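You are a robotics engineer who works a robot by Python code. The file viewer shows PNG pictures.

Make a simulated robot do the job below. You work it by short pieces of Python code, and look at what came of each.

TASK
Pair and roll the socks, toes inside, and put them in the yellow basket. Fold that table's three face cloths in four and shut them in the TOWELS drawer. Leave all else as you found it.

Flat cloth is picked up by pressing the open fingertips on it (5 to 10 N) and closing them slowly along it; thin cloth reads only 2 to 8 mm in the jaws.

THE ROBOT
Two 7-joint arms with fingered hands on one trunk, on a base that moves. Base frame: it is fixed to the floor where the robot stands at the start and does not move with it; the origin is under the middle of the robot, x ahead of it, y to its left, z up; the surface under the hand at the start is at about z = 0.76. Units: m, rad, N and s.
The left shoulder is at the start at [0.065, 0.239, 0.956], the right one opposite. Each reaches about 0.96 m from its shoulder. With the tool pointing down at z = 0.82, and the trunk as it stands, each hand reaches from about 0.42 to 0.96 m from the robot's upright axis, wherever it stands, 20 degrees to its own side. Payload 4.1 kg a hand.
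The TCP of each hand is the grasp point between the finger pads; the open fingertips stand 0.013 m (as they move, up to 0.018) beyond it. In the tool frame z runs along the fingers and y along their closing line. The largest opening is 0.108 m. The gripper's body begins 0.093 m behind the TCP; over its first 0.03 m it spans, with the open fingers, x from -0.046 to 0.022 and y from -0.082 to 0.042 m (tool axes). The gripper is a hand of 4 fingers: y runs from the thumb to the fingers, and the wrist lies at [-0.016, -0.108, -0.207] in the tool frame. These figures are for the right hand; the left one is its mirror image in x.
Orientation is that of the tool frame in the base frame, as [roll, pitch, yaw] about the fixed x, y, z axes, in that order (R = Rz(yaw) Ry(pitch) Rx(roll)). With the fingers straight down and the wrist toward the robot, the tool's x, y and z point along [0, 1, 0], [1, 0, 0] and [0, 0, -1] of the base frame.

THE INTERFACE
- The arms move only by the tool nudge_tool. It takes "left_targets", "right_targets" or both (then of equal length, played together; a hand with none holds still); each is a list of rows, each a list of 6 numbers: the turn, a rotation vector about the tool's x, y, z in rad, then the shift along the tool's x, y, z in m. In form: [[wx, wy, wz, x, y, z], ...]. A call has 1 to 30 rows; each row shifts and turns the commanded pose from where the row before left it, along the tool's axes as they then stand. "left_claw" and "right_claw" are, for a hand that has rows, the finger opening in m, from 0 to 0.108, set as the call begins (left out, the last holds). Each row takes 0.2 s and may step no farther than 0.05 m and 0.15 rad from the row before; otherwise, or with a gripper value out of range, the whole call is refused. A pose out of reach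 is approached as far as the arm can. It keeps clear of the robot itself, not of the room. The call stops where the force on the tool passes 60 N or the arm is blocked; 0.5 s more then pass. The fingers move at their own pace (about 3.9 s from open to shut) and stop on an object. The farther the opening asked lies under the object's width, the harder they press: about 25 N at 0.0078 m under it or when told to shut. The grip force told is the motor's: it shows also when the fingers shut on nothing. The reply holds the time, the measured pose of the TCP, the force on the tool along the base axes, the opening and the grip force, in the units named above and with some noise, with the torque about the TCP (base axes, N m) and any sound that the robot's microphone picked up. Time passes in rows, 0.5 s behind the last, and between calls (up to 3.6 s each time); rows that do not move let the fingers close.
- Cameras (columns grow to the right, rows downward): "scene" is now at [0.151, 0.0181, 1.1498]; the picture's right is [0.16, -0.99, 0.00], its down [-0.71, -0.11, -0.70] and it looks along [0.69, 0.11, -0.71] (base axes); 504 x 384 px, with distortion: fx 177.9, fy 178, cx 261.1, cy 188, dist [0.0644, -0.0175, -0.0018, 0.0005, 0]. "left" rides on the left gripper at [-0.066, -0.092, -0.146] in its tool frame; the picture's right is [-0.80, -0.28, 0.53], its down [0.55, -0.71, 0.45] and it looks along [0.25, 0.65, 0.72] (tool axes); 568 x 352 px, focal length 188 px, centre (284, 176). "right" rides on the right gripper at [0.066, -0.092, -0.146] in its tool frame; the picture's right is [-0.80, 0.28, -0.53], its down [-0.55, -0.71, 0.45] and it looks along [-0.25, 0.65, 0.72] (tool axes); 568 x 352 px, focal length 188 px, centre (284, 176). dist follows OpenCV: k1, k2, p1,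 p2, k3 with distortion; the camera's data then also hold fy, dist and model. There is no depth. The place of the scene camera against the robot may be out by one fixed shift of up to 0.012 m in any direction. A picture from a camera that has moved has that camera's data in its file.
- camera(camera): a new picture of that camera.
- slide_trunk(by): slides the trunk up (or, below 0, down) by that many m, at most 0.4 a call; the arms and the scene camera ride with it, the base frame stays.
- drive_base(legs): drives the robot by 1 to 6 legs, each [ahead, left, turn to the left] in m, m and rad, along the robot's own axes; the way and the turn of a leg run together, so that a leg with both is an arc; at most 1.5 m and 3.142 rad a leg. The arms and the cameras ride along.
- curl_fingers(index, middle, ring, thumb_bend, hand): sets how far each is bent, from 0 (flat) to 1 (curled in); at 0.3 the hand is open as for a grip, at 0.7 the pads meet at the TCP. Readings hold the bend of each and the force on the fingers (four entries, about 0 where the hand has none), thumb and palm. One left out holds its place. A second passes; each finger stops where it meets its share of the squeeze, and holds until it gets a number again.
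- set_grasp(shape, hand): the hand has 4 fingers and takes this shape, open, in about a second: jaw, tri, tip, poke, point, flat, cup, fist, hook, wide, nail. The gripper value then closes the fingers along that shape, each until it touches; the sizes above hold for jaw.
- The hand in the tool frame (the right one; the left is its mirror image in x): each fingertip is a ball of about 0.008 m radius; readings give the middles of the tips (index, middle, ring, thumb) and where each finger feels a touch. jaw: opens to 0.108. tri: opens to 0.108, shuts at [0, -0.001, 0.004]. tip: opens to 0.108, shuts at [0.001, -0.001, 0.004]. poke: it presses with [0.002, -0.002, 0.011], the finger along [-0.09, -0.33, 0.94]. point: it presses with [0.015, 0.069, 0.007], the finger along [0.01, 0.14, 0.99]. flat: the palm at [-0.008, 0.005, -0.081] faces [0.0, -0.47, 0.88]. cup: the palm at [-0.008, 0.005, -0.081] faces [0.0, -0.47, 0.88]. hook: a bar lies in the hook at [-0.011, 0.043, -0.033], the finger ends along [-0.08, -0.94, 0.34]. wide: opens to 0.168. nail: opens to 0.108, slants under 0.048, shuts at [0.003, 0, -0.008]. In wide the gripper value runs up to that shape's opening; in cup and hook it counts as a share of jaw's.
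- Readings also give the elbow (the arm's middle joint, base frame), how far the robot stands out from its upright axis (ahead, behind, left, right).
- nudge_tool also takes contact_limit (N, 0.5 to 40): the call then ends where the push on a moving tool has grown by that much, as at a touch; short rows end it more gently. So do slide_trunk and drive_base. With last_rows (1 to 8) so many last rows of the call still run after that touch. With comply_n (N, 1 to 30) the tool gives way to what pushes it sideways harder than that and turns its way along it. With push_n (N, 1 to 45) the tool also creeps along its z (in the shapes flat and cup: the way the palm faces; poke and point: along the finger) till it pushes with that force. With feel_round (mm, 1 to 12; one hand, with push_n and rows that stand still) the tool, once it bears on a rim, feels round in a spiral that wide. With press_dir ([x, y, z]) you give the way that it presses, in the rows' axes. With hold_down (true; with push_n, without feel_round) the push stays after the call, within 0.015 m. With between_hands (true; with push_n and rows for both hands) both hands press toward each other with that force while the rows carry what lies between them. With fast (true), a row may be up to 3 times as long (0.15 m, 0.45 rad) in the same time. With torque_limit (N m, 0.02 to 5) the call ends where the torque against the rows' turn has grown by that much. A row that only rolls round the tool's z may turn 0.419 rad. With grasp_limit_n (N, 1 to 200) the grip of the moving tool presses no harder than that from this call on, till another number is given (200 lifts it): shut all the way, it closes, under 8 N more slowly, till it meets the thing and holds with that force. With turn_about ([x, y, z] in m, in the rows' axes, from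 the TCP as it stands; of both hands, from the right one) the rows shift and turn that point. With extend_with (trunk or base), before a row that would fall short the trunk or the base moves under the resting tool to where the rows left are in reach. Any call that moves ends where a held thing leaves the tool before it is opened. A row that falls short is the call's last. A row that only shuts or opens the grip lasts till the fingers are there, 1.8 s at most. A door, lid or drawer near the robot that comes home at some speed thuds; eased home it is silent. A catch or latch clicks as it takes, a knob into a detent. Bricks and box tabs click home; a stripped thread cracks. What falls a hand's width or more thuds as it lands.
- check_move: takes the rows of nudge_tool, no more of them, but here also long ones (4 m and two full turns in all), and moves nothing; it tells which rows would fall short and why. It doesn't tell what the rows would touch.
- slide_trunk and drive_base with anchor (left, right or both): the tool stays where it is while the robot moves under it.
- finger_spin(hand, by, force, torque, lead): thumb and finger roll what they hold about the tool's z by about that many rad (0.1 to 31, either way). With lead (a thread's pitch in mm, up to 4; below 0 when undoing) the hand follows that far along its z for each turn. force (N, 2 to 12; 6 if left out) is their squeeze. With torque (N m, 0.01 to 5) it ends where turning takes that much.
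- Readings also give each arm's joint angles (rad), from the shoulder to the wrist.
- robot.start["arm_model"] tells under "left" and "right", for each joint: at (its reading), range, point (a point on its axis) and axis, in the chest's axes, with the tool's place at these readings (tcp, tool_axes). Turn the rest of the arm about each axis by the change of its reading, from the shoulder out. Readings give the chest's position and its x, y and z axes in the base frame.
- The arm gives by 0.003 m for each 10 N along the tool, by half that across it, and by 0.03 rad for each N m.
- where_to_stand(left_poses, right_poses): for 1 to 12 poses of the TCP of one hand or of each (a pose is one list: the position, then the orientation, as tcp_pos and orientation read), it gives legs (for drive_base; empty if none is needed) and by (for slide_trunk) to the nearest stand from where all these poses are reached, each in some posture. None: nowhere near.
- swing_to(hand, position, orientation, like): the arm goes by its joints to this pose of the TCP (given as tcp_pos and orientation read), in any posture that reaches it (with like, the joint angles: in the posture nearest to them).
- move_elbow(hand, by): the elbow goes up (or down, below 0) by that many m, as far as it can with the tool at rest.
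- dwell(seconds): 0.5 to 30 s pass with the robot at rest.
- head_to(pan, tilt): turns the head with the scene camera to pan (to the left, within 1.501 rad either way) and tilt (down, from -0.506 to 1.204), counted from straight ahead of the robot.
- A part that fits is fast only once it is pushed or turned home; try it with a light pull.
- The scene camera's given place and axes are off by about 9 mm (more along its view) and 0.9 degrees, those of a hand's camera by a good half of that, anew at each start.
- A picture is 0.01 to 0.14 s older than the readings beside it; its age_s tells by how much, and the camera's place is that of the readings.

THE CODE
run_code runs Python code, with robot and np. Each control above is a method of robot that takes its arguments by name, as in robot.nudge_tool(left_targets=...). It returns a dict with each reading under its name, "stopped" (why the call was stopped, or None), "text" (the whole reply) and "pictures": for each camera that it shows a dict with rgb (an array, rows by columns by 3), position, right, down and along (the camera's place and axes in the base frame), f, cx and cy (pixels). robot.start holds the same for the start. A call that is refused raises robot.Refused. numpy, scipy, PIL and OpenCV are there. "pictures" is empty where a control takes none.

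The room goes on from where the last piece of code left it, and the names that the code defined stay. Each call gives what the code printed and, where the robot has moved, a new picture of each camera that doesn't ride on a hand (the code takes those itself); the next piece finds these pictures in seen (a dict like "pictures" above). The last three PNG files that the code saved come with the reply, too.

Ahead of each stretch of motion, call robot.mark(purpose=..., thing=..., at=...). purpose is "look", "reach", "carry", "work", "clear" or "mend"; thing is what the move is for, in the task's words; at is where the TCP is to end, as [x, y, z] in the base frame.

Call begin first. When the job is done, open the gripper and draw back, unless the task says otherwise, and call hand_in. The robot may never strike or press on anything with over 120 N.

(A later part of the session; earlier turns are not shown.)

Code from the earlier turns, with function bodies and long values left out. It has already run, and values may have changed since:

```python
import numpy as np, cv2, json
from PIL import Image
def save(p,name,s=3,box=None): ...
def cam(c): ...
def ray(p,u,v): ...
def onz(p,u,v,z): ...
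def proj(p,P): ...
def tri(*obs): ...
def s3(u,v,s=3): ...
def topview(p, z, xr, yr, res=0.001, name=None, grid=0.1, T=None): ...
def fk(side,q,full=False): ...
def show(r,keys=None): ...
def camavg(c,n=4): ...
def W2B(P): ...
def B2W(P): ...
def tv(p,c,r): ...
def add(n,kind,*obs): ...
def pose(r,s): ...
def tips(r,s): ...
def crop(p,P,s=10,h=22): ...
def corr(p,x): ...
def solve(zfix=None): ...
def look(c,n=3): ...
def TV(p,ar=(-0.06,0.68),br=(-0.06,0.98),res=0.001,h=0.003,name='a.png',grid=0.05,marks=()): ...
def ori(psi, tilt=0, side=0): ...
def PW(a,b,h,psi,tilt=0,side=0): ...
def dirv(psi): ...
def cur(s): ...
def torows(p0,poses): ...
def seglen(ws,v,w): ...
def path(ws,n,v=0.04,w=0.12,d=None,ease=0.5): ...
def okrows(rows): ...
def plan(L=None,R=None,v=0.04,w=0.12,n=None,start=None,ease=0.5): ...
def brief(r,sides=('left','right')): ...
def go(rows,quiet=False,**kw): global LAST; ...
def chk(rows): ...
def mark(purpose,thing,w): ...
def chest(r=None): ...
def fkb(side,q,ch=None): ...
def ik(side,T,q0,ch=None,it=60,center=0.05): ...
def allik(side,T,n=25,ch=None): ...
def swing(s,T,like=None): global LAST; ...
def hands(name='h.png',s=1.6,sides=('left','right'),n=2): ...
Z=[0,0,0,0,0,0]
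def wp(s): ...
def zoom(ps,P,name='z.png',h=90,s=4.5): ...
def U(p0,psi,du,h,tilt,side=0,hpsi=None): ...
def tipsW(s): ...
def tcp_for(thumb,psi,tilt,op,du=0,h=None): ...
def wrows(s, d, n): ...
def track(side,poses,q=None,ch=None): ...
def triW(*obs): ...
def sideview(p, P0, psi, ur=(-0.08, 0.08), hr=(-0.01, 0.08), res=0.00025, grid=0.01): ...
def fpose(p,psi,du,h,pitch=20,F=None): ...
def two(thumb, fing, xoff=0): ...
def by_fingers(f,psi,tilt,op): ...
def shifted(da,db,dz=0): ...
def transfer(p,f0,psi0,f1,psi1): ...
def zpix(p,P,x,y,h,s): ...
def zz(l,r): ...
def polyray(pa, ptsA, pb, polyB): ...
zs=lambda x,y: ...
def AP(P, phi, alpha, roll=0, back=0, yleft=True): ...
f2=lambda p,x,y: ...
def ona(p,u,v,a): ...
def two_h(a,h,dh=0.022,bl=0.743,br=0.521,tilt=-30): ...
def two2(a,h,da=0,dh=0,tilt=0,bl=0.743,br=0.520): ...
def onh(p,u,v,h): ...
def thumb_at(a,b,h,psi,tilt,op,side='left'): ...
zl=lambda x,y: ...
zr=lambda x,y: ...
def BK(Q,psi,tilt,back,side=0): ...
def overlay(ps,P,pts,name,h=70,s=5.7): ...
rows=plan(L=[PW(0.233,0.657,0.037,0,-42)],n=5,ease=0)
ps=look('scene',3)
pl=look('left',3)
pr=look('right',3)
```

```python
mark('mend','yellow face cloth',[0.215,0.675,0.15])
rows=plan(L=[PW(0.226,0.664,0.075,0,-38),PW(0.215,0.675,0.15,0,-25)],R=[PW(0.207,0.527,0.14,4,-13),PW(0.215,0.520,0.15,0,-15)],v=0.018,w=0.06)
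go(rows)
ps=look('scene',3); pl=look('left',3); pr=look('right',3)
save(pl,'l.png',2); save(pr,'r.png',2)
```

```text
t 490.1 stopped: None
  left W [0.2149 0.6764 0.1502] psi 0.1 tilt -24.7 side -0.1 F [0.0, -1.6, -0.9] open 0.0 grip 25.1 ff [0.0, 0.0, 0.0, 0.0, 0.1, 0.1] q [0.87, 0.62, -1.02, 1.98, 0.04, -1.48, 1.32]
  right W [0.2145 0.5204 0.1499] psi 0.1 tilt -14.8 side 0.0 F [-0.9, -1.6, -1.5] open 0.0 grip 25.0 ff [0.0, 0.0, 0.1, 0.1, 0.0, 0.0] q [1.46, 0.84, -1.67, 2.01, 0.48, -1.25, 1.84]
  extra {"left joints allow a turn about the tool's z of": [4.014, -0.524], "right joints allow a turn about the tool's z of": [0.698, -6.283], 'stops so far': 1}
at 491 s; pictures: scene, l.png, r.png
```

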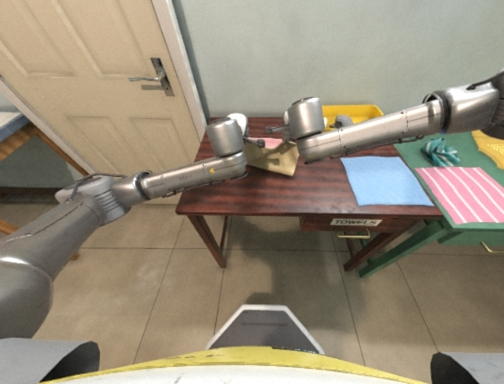

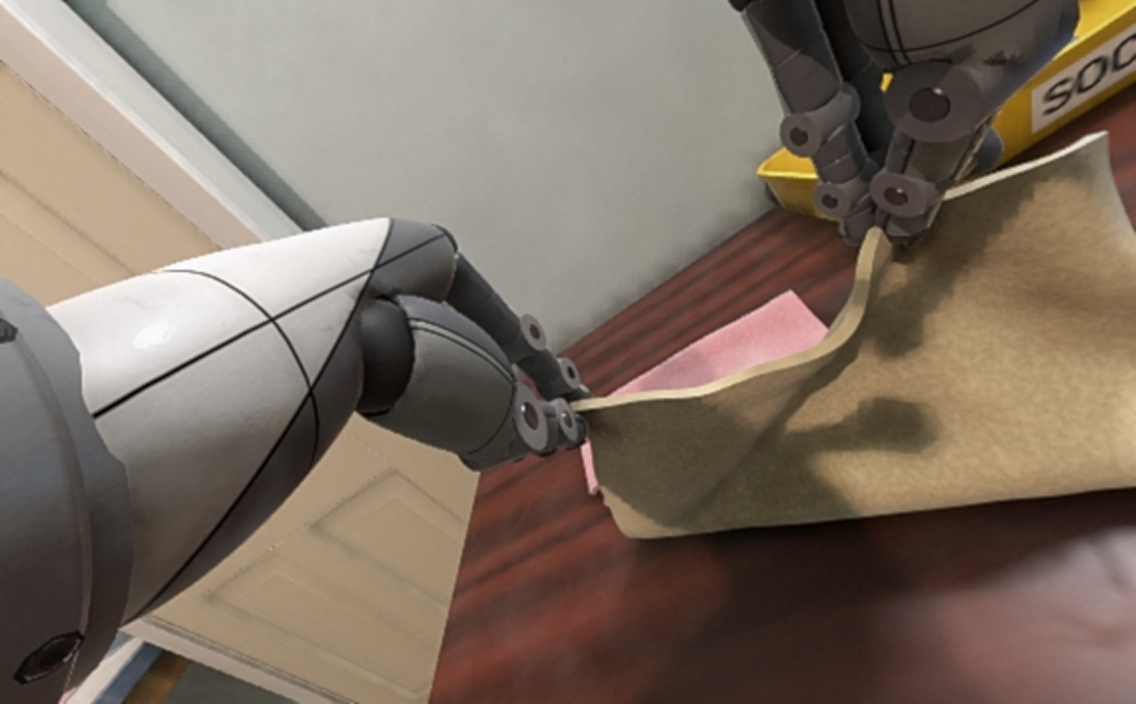

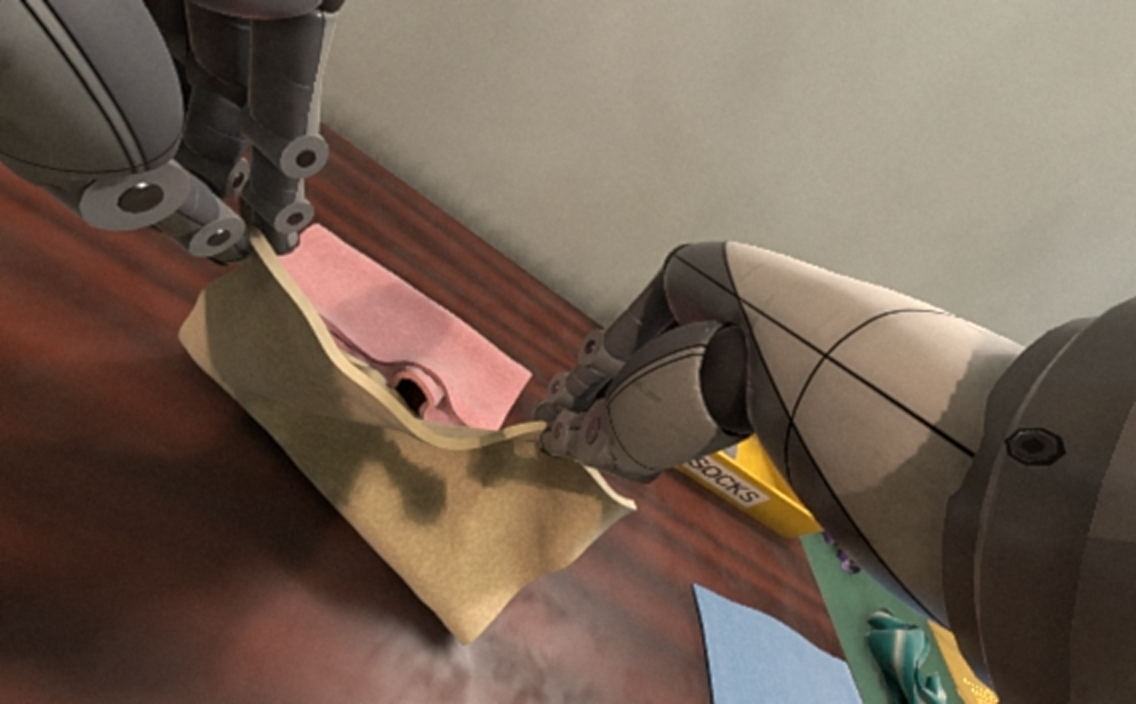

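```python
print('outer right corner',triW(f2(pl,1105,133),f2(pr,634,506)))
print('fold left',triW(f2(pl,630,537),f2(pr,180,337)), onh(*f2(pl,630,537),0.01), onh(*f2(pr,180,337),0.01))
print('fold right',onh(*f2(pr,468,643),0.01))
print('pink far right',triW(f2(pl,791,291),f2(pr,531,375)),'far left',onh(*f2(pr,316,224),0.005))
A=[f2(pl,x,y) for x,y in [(600,403),(650,396),(700,391),(760,372),(810,354),(845,328),(862,290),(875,235)]]
B=[f2(pr,x,y) for x,y in [(255,235),(285,283),(315,322),(345,365),(385,400),(420,430),(460,440),(500,435),(535,425)]]
res=polyray(pl,A,pr,B); P=np.array([r[0] for r in res]); print(res)
print(np.linalg.norm(np.diff(np.vstack([wp('left'),P,wp('right')]),axis=0),axis=1).sum())
zoom([ps,pl,pr],[0.22,0.68,0.11],'z.png',h=70,s=4)
```

```text
outer right corner (array([0.2072, 0.4652, 0.1371]), [0.0001, 0.0001])
fold left (array([0.2396, 0.7096, 0.0304]), [0.0015, 0.0015]) [0.2544 0.7175 0.01  ] [0.2537 0.7222 0.01  ]
fold right [0.1665 0.4814 0.01  ]
pink far right (array([0.39  , 0.5048, 0.0258]), [0.0009, 0.0009]) far left [0.431  0.7583 0.005 ]
[(array([0.2061, 0.6532, 0.1526]), 0.1), (array([0.1987, 0.6332, 0.1476]), 0.2), (array([0.1932, 0.6159, 0.1416]), 0.2), (array([0.1884, 0.5947, 0.1392]), 0.1), (array([0.186 , 0.5781, 0.1371]), 0.2), (array([0.1928, 0.5622, 0.1334]), 0.2), (array([0.1897, 0.5545, 0.1464]), 0.1), (array([0.1667, 0.5592, 0.1771]), 0.1)]
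0.2437339149765861
at 491 s; pictures: z.png
```

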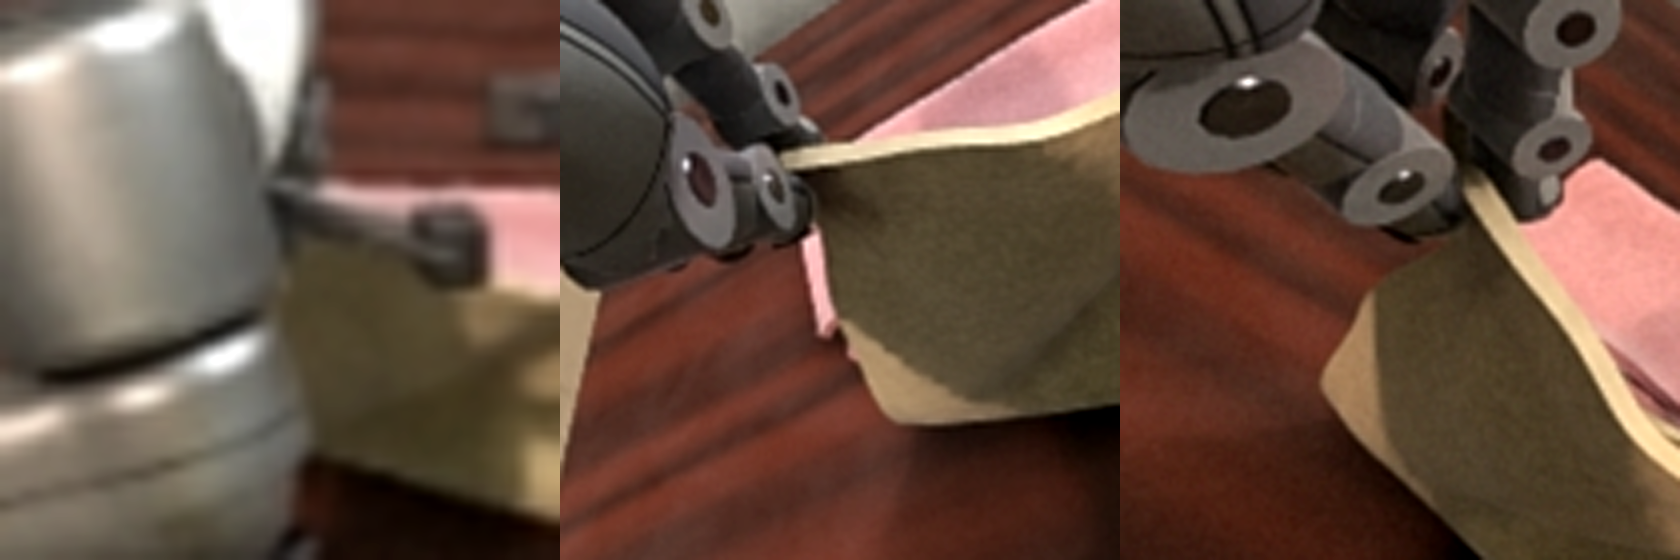

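```python
mark('mend','yellow face cloth',[0.25,0.692,0.225])
rows=plan(L=[PW(0.235,0.688,0.195,0,-24),PW(0.25,0.692,0.225,0,-22)],R=[PW(0.235,0.523,0.195,0,-19),PW(0.25,0.524,0.225,0,-22)],v=0.016,w=0.06)
chk(rows)
go(rows)
ps=look('scene',3); pl=look('left',3); pr=look('right',3)
save(pl,'l.png',2); save(pr,'r.png',2); save(ps,'s.png',6,(200,100,340,210))
```

```text
6 rows: every row is in reach
left fingertips at the last pose, as now bent (base frame): [[0.969, 0.752, 1.002], [0.96, 0.776, 1.001], [0.967, 0.791, 1.004], [0.959, 0.763, 0.998]]
right fingertips at the last pose, as now bent (base frame): [[0.944, 0.605, 1.001], [0.938, 0.585, 1.002], [0.933, 0.569, 1.004], [0.933, 0.599, 1.0]]
t 492.5 stopped: None
  left W [0.2495 0.6922 0.2249] psi -0.1 tilt -22.1 side -0.2 F [0.0, -1.1, 0.2] open 0.0 grip 24.9 ff [0.1, 0.0, 0.1, 0.1, 0.1, 0.1] q [1.01, 0.66, -0.92, 1.95, 0.26, -1.51, 1.22]
  right W [0.2499 0.5237 0.2259] psi -0.2 tilt -22.0 side -0.1 F [-0.7, -1.4, -1.8] open 0.0 grip 24.9 ff [0.0, 0.0, 0.1, 0.0, 0.0, 0.0] q [1.54, 0.86, -1.63, 1.97, 0.47, -1.26, 1.8]
  extra {"left joints allow a turn about the tool's z of": [4.189, -0.349], "right joints allow a turn about the tool's z of": [0.698, -1.396], 'stops so far': 1}
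at 493 s; pictures: scene, l.png, r.png, s.png
```

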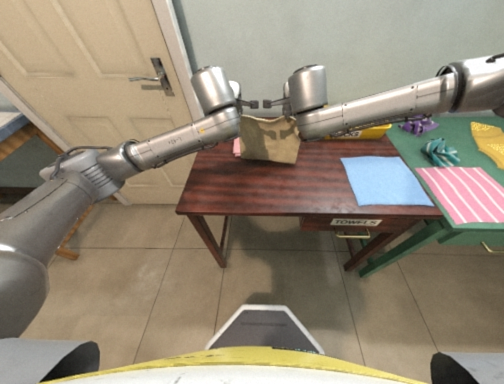

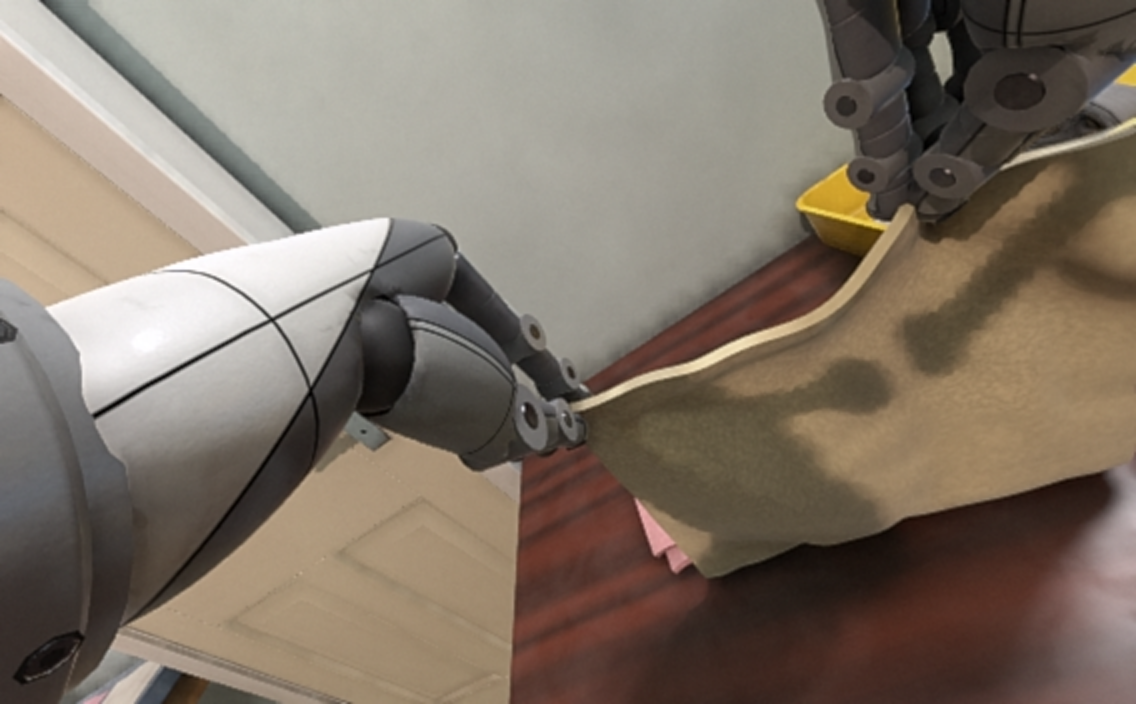

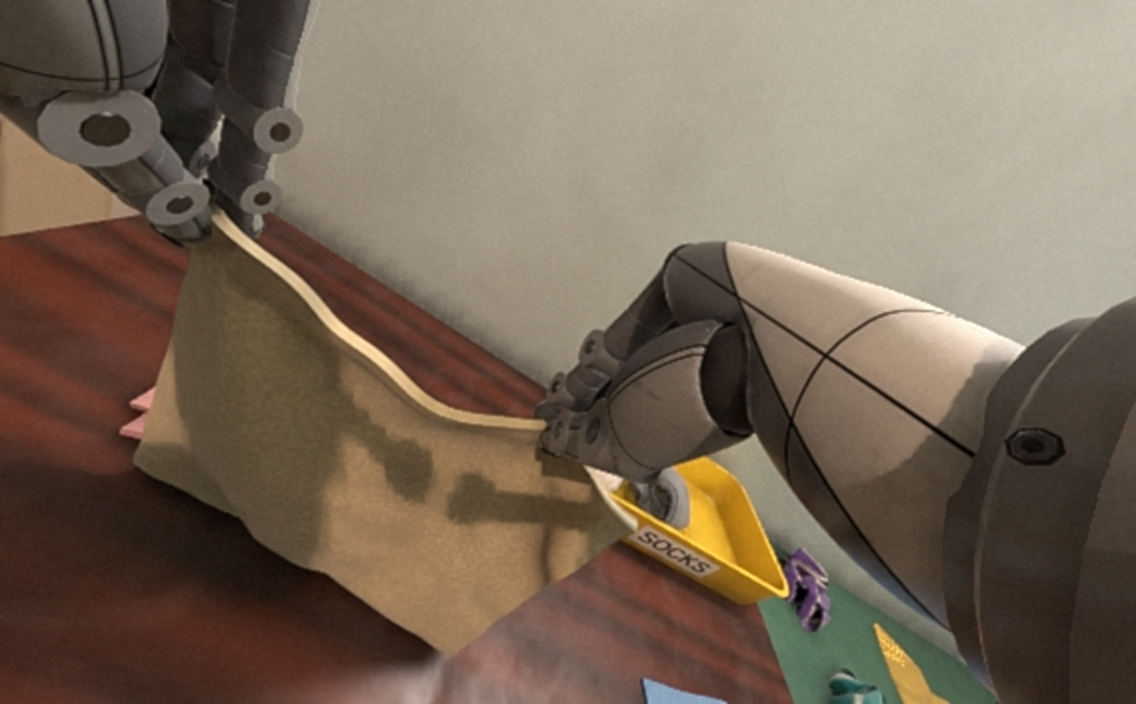

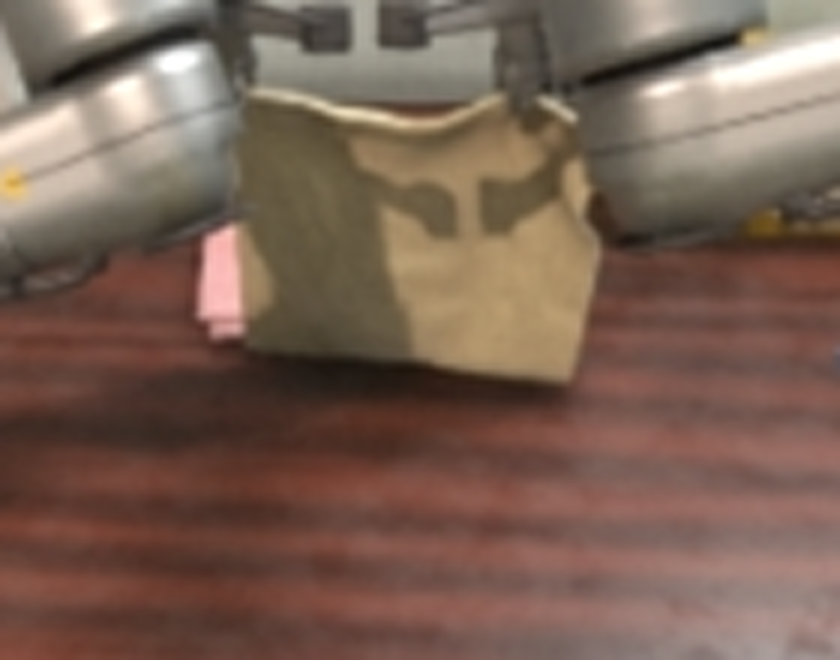

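```python
W=[(0.205,0.208,-20),(0.16,0.17,-16),(0.112,0.105,-12)]
rows=plan(L=[PW(a,0.693,h,0,t) for a,h,t in W],R=[PW(a,0.523,h,0,t) for a,h,t in W],v=0.018,w=0.06)
chk(rows)
```

```text
11 rows: every row is in reach
left fingertips at the last pose, as now bent (base frame): [[0.833, 0.775, 0.88], [0.824, 0.798, 0.882], [0.831, 0.813, 0.884], [0.823, 0.785, 0.879]]
right fingertips at the last pose, as now bent (base frame): [[0.807, 0.626, 0.879], [0.802, 0.607, 0.88], [0.797, 0.591, 0.882], [0.797, 0.621, 0.879]]
at 494 s; pictures: scene
```

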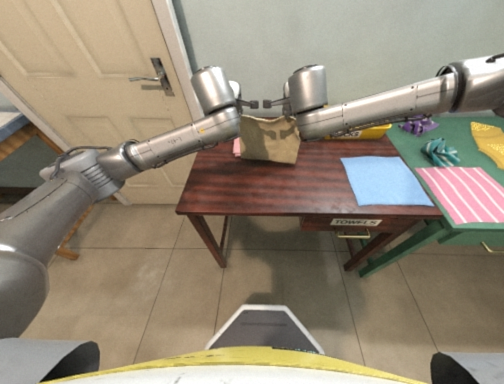

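```python
mark('work','yellow face cloth',[0.112,0.693,0.105])
go(rows)
ps=look('scene',3); pl=look('left',3); pr=look('right',3)
save(pl,'l.png',2); save(pr,'r.png',2); save(ps,'s.png',6,(200,110,340,220))
```

```text
t 496.3 stopped: None
  left W [0.1125 0.6924 0.105 ] psi 0.2 tilt -12.1 side -0.2 F [0.7, -0.7, -0.2] open 0.0 grip 25.1 ff [0.1, 0.1, 0.1, 0.0, 0.0, 0.0] q [0.77, 0.67, -1.04, 2.23, 0.17, -1.68, 1.36]
  right W [0.1125 0.5232 0.1041] psi -0.1 tilt -12.2 side 0.1 F [-0.6, -0.7, -1.3] open 0.0 grip 24.8 ff [0.1, 0.0, 0.0, 0.0, 0.1, 0.0] q [1.37, 0.84, -1.74, 2.26, 0.36, -1.46, 1.99]
  extra {"left joints allow a turn about the tool's z of": [4.712, -0.349], "right joints allow a turn about the tool's z of": [0.698, -4.712], 'stops so far': 1}
at 496 s; pictures: scene, l.png, r.png, s.png
```

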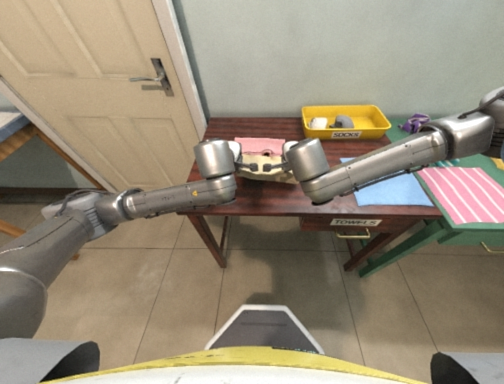

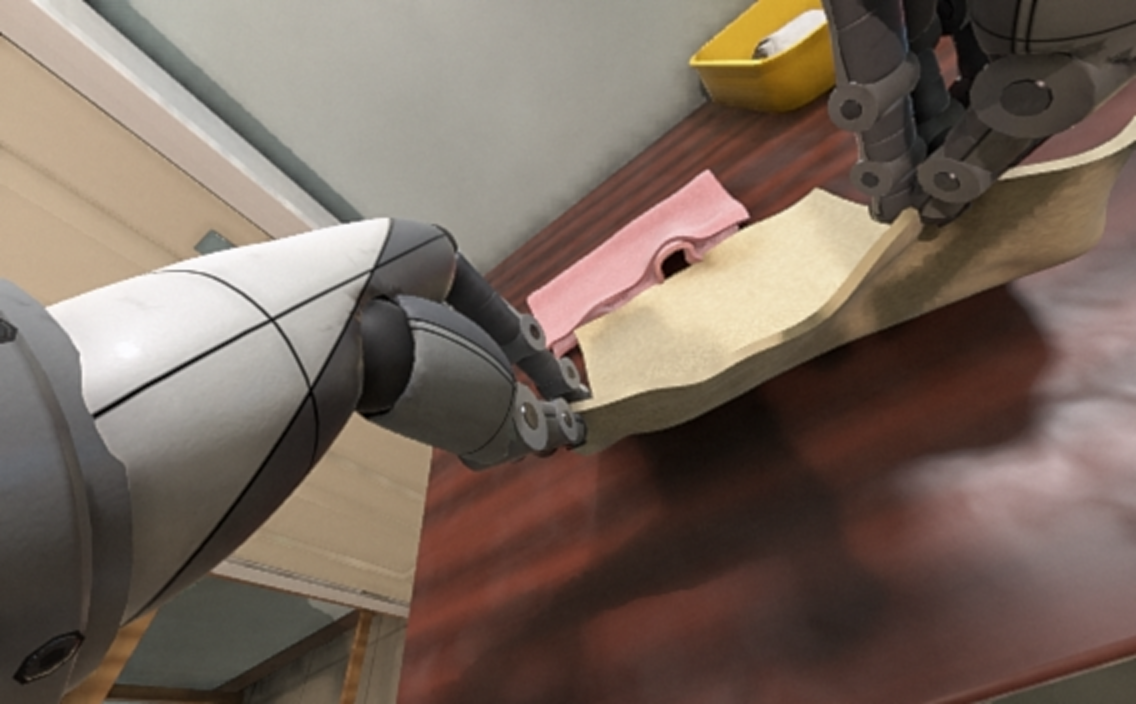

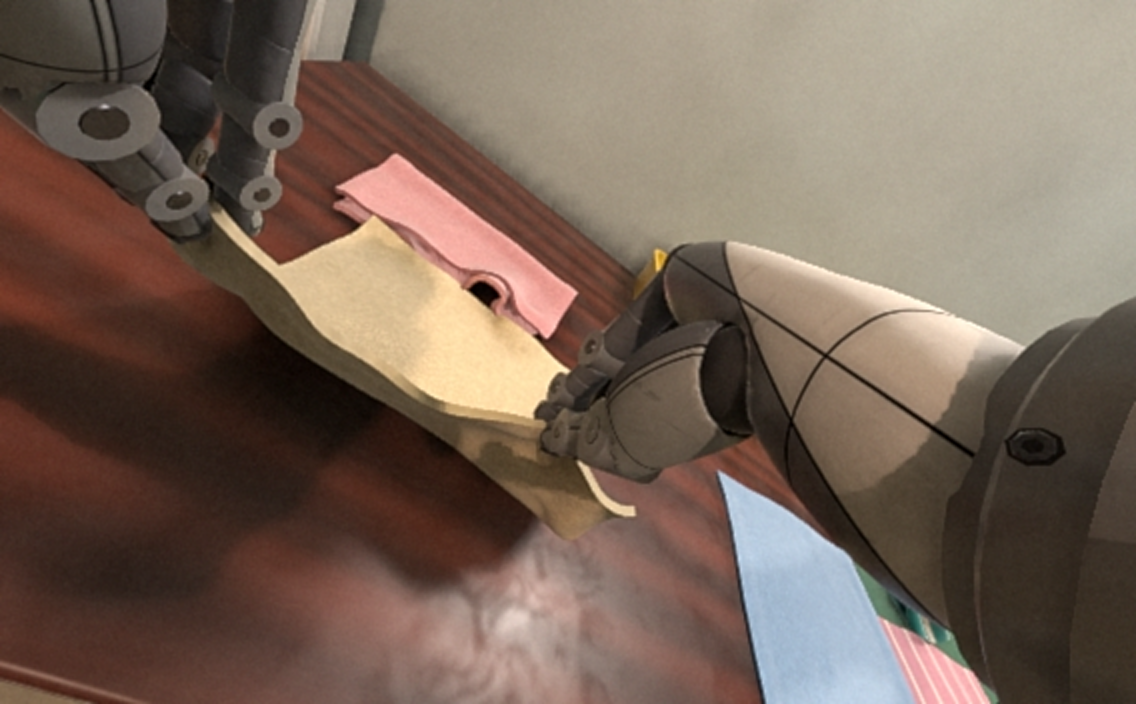

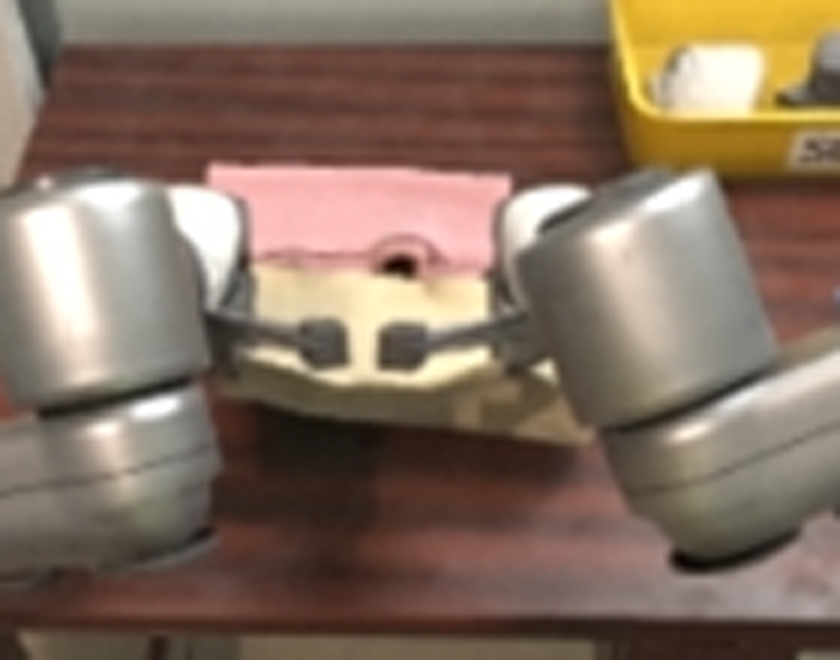

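```python
print('Yl',triW(f2(pl,576,329),f2(pr,374,216)),onh(*f2(pl,576,329),0.004),onh(*f2(pr,374,216),0.004))
print('Yr',onh(*f2(pl,818,189),0.004))
print('pink far L',triW(f2(pl,528,298),f2(pr,396,154)),'far R',triW(f2(pl,708,170),f2(pr,577,294)),'near R top',triW(f2(pl,748,213),f2(pr,547,338)))
print('pink near L top',onh(*f2(pr,336,188),0.01),'bottom',onh(*f2(pr,334,206),0.003))
a=TV(pl,(0.1,0.48),(0.42,0.82),0.0006,0.004,None); b=TV(pr,(0.1,0.48),(0.42,0.82),0.0006,0.004,None)
Image.fromarray(np.hstack([a,b])).save('a.png')
zoom([pl,pr],[0.29,0.59,0.01],'z.png',h=60,s=6)
```

```text
Yl (array([0.2848, 0.6988, 0.0248]), [0.0007, 0.0007]) [0.3171 0.7065 0.004 ] [0.3134 0.7099 0.004 ]
Yr [0.2837 0.4666 0.004 ]
pink far L (array([0.4101, 0.7477, 0.02  ]), [0.0004, 0.0004]) far R (array([0.4106, 0.4988, 0.0131]), [0.001, 0.001]) near R top (array([0.3037, 0.5151, 0.0084]), [0.0016, 0.0016])
pink near L top [0.3075 0.7438 0.01  ] bottom [0.2935 0.7345 0.003 ]
at 496 s; pictures: a.png, z.png
```

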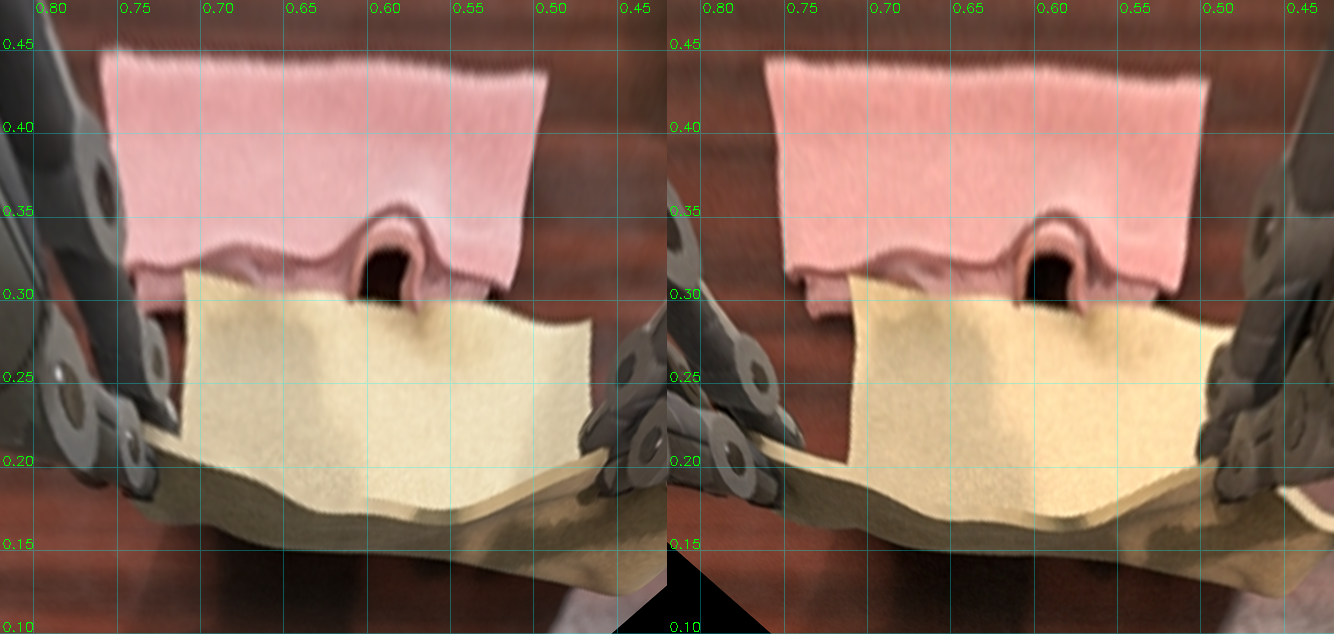

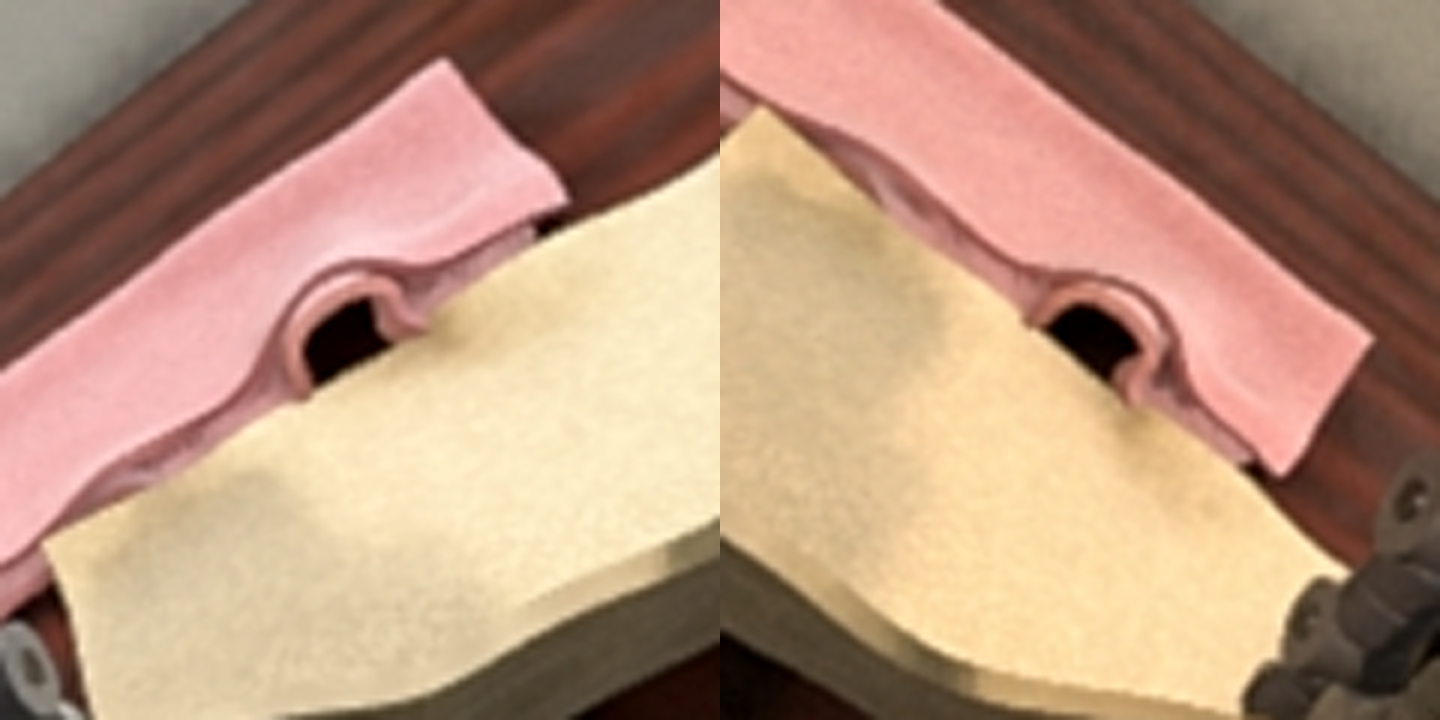

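```python
def flip(tend):
    W=[(0.165,0.108,-12+0.25*(tend+12)),(0.215,0.093,-12+0.55*(tend+12)),(0.255,0.062,-12+0.85*(tend+12)),(0.280,0.028,tend)]
    return plan(L=[PW(a,0.692,h,0,t) for a,h,t in W],R=[PW(a,0.523,h,0,t) for a,h,t in W],v=0.014,w=0.06)
for t in (25,18,10):
    chk(flip(t))
for s,b in (('left',0.692),('right',0.523)):
    track(s,[PW(0.215,b,0.093,0,5),PW(0.28,b,0.028,0,18),PW(0.295,b,0.04,0,18)])
```

```text
15 rows: every row is in reach
left fingertips at the last pose, as now bent (base frame): [[0.995, 0.748, 0.8], [0.989, 0.771, 0.809], [0.997, 0.786, 0.807], [0.986, 0.758, 0.806]]
right fingertips at the last pose, as now bent (base frame): [[0.969, 0.6, 0.801], [0.964, 0.58, 0.803], [0.962, 0.563, 0.806], [0.961, 0.594, 0.807]]
15 rows: every row is in reach
left fingertips at the last pose, as now bent (base frame): [[0.995, 0.748, 0.8], [0.989, 0.771, 0.808], [0.996, 0.786, 0.807], [0.986, 0.758, 0.805]]
right fingertips at the last pose, as now bent (base frame): [[0.97, 0.6, 0.801], [0.965, 0.58, 0.803], [0.962, 0.563, 0.806], [0.961, 0.594, 0.806]]
15 rows: every row is in reach
left fingertips at the last pose, as now bent (base frame): [[0.996, 0.747, 0.801], [0.989, 0.771, 0.807], [0.997, 0.786, 0.807], [0.986, 0.758, 0.804]]
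right fingertips at the last pose, as now bent (base frame): [[0.971, 0.599, 0.802], [0.966, 0.58, 0.803], [0.963, 0.563, 0.806], [0.961, 0.594, 0.805]]
   [0.215 0.692 0.093] [ 1.18  0.74 -1.26  1.8   0.79 -1.34  1.36] err 0.000 elbow [-0.05  1.    0.31]
   [0.28  0.692 0.028] [ 1.26  0.54 -1.32  1.25  1.11 -1.2   1.03] err 0.000 elbow [-0.02  0.92  0.31]
   [0.295 0.692 0.04 ] [ 1.29  0.51 -1.32  1.17  1.15 -1.2   0.98] err 0.000 elbow [-0.02  0.91  0.31]
   [0.215 0.523 0.093] [ 1.33  0.74 -1.46  1.79  0.86 -1.24  1.49] err 0.000 elbow [-0.04  0.21  0.35]
   [0.28  0.523 0.028] [ 1.3   0.5  -1.38  1.22  1.14 -1.18  1.06] err 0.000 elbow [-0.02  0.29  0.31]
   [0.295 0.523 0.04 ] [ 1.31  0.46 -1.34  1.14  1.16 -1.2   1.  ] err 0.000 elbow [-0.02  0.3   0.32]
at 496 s; pictures: scene
```

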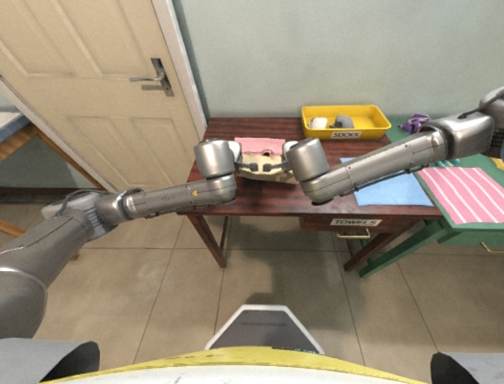

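```python
rows=flip(30); chk(rows)
mark('work','yellow face cloth',[0.28,0.692,0.028])
go(rows)
ps=look('scene',3); pl=look('left',3); pr=look('right',3)
save(pl,'l.png',2); save(pr,'r.png',2); save(ps,'s.png',6,(200,110,340,220))
```

```text
15 rows: every row is in reach
left fingertips at the last pose, as now bent (base frame): [[0.994, 0.748, 0.8], [0.989, 0.771, 0.809], [0.997, 0.786, 0.808], [0.986, 0.758, 0.807]]
right fingertips at the last pose, as now bent (base frame): [[0.969, 0.6, 0.801], [0.964, 0.58, 0.803], [0.962, 0.563, 0.806], [0.961, 0.594, 0.807]]
t 500.6 stopped: None
  left W [0.2801 0.6922 0.0279] psi 0.1 tilt 30.0 side 0.2 F [-1.1, -0.1, -0.3] open 0.0 grip 25.0 ff [0.0, 0.0, 0.0, 0.0, 0.0, 0.0] q [1.2, 0.32, -0.93, 0.91, 1.02, -1.5, 0.72]
  right W [0.2808 0.5234 0.0285] psi 0.1 tilt 30.0 side -0.2 F [-0.4, 1.2, -0.7] open 0.0 grip 25.2 ff [0.0, 0.0, 0.1, 0.1, 0.0, 0.0] q [1.45, 0.39, -1.55, 0.91, 1.58, -1.2, 0.82]
  extra {"left joints allow a turn about the tool's z of": [0.698, -0.175], "right joints allow a turn about the tool's z of": [0.175, -0.698], 'stops so far': 1}
at 501 s; pictures: scene, l.png, r.png, s.png
```

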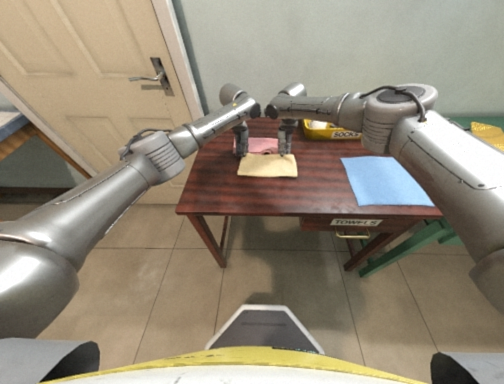

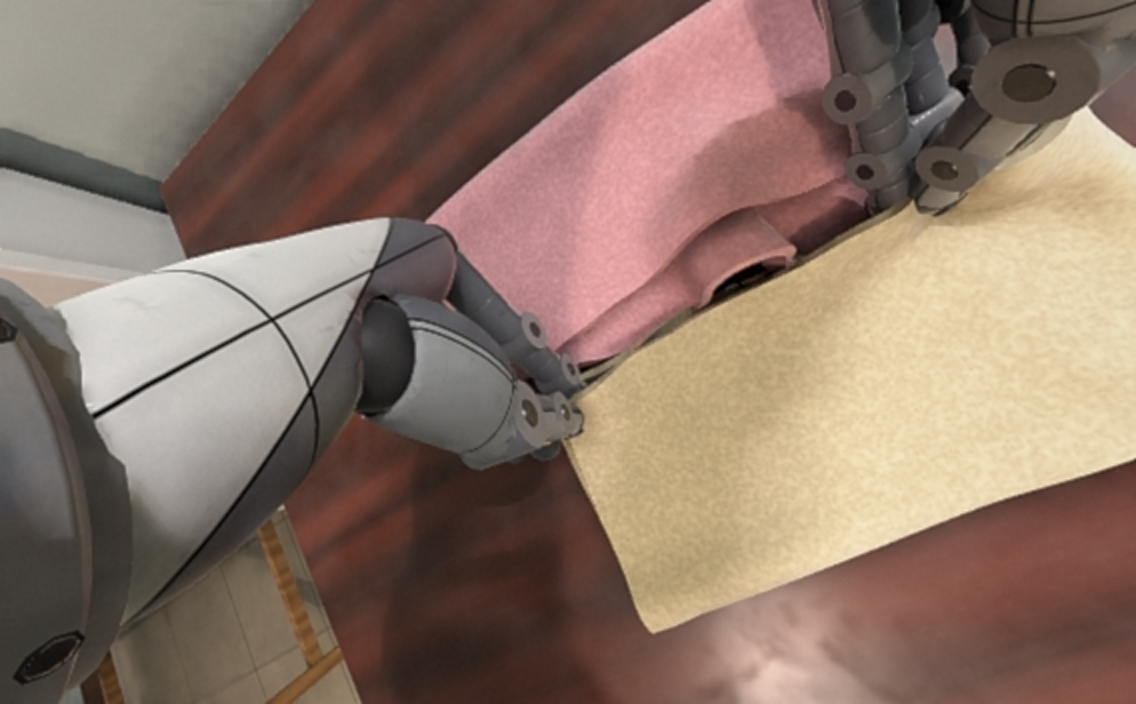

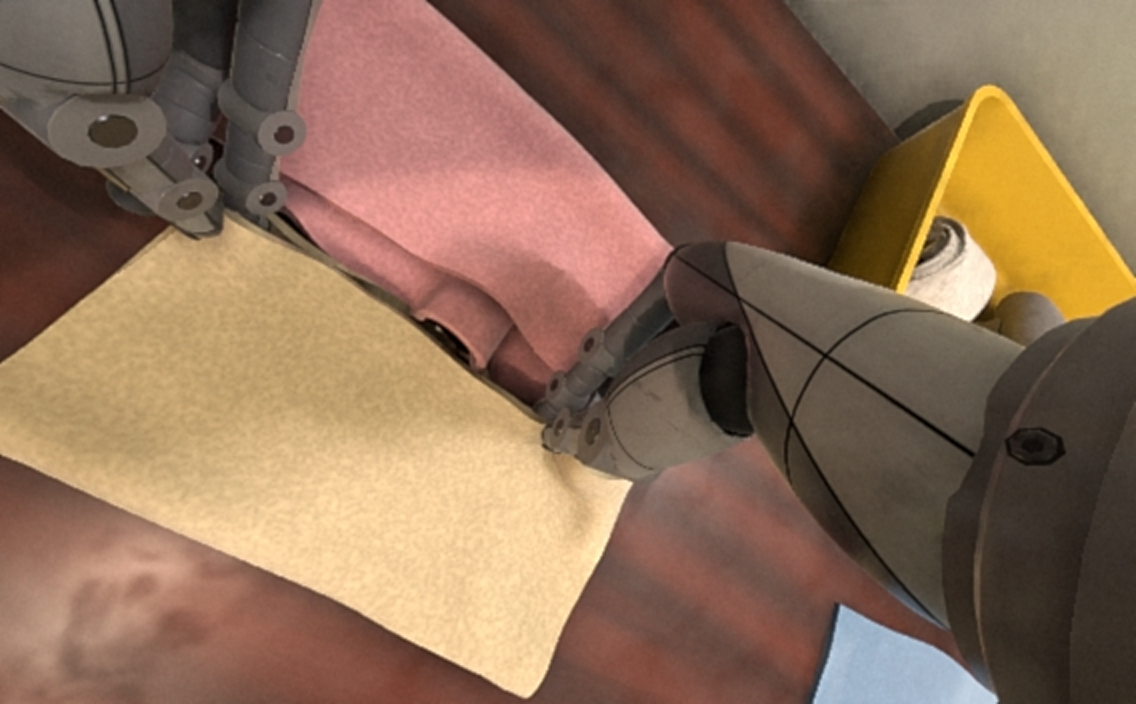

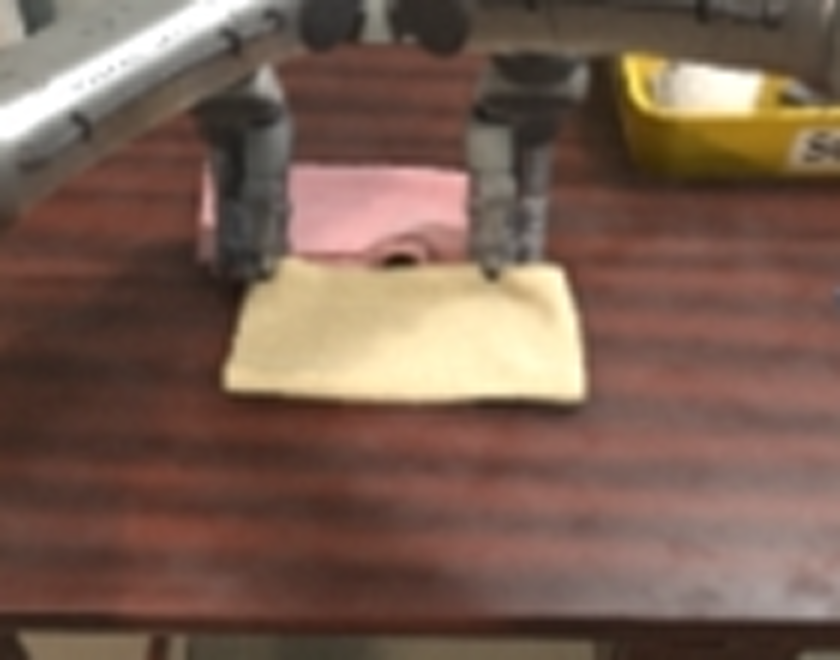

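```python
mark('clear','yellow face cloth',[0.305,0.68,0.08])
W=[(0.288,0.030,28),(0.299,0.040,24),(0.305,0.08,14)]
bl=[0.692,0.692,0.685]
rows=plan(L=[PW(a,b,h,0,t) for (a,h,t),b in zip(W,bl)],R=[PW(a,0.523-(0.692-b)*2,h,0,t) for (a,h,t),b in zip(W,bl)],v=0.007,w=0.05,ease=0.3)
rows={k:[Z]*2+v for k,v in rows.items()}
chk(rows)
go(rows,left_claw=0.028,right_claw=0.028)
ps=look('scene',3); pl=look('left',3); pr=look('right',3)
save(pl,'l.png',2); save(pr,'r.png',2); save(ps,'s.png',6,(200,110,340,220))
```

```text
12 rows: every row is in reach
left fingertips at the last pose, as now bent (base frame): [[1.021, 0.736, 0.851], [1.011, 0.759, 0.861], [1.02, 0.775, 0.86], [1.014, 0.745, 0.858]]
right fingertips at the last pose, as now bent (base frame): [[0.993, 0.582, 0.853], [0.987, 0.562, 0.855], [0.984, 0.545, 0.858], [0.984, 0.576, 0.857]]
t 504.1 stopped: None
  left W [0.3038 0.6848 0.08  ] psi -0.3 tilt 13.9 side 0.2 F [-1.4, 0.6, -0.7] open 0.0275 grip 0.0 ff [0.0, 0.1, 0.1, 0.1, 0.1, 0.1] q [1.16, 0.44, -0.94, 1.23, 0.84, -1.43, 0.9]
  right W [0.3044 0.5088 0.0799] psi 0.0 tilt 13.8 side -0.1 F [-1.7, -2.2, -3.6] open 0.0293 grip 0.0 ff [0.0, 0.1, 0.1, 0.0, 0.0, 0.0] q [1.51, 0.59, -1.64, 1.29, 1.31, -1.02, 1.14]
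  extra {"left joints allow a turn about the tool's z of": [1.047, -0.349], "right joints allow a turn about the tool's z of": [0.524, -1.047], 'stops so far': 1}
at 504 s; pictures: scene, l.png, r.png, s.png
```

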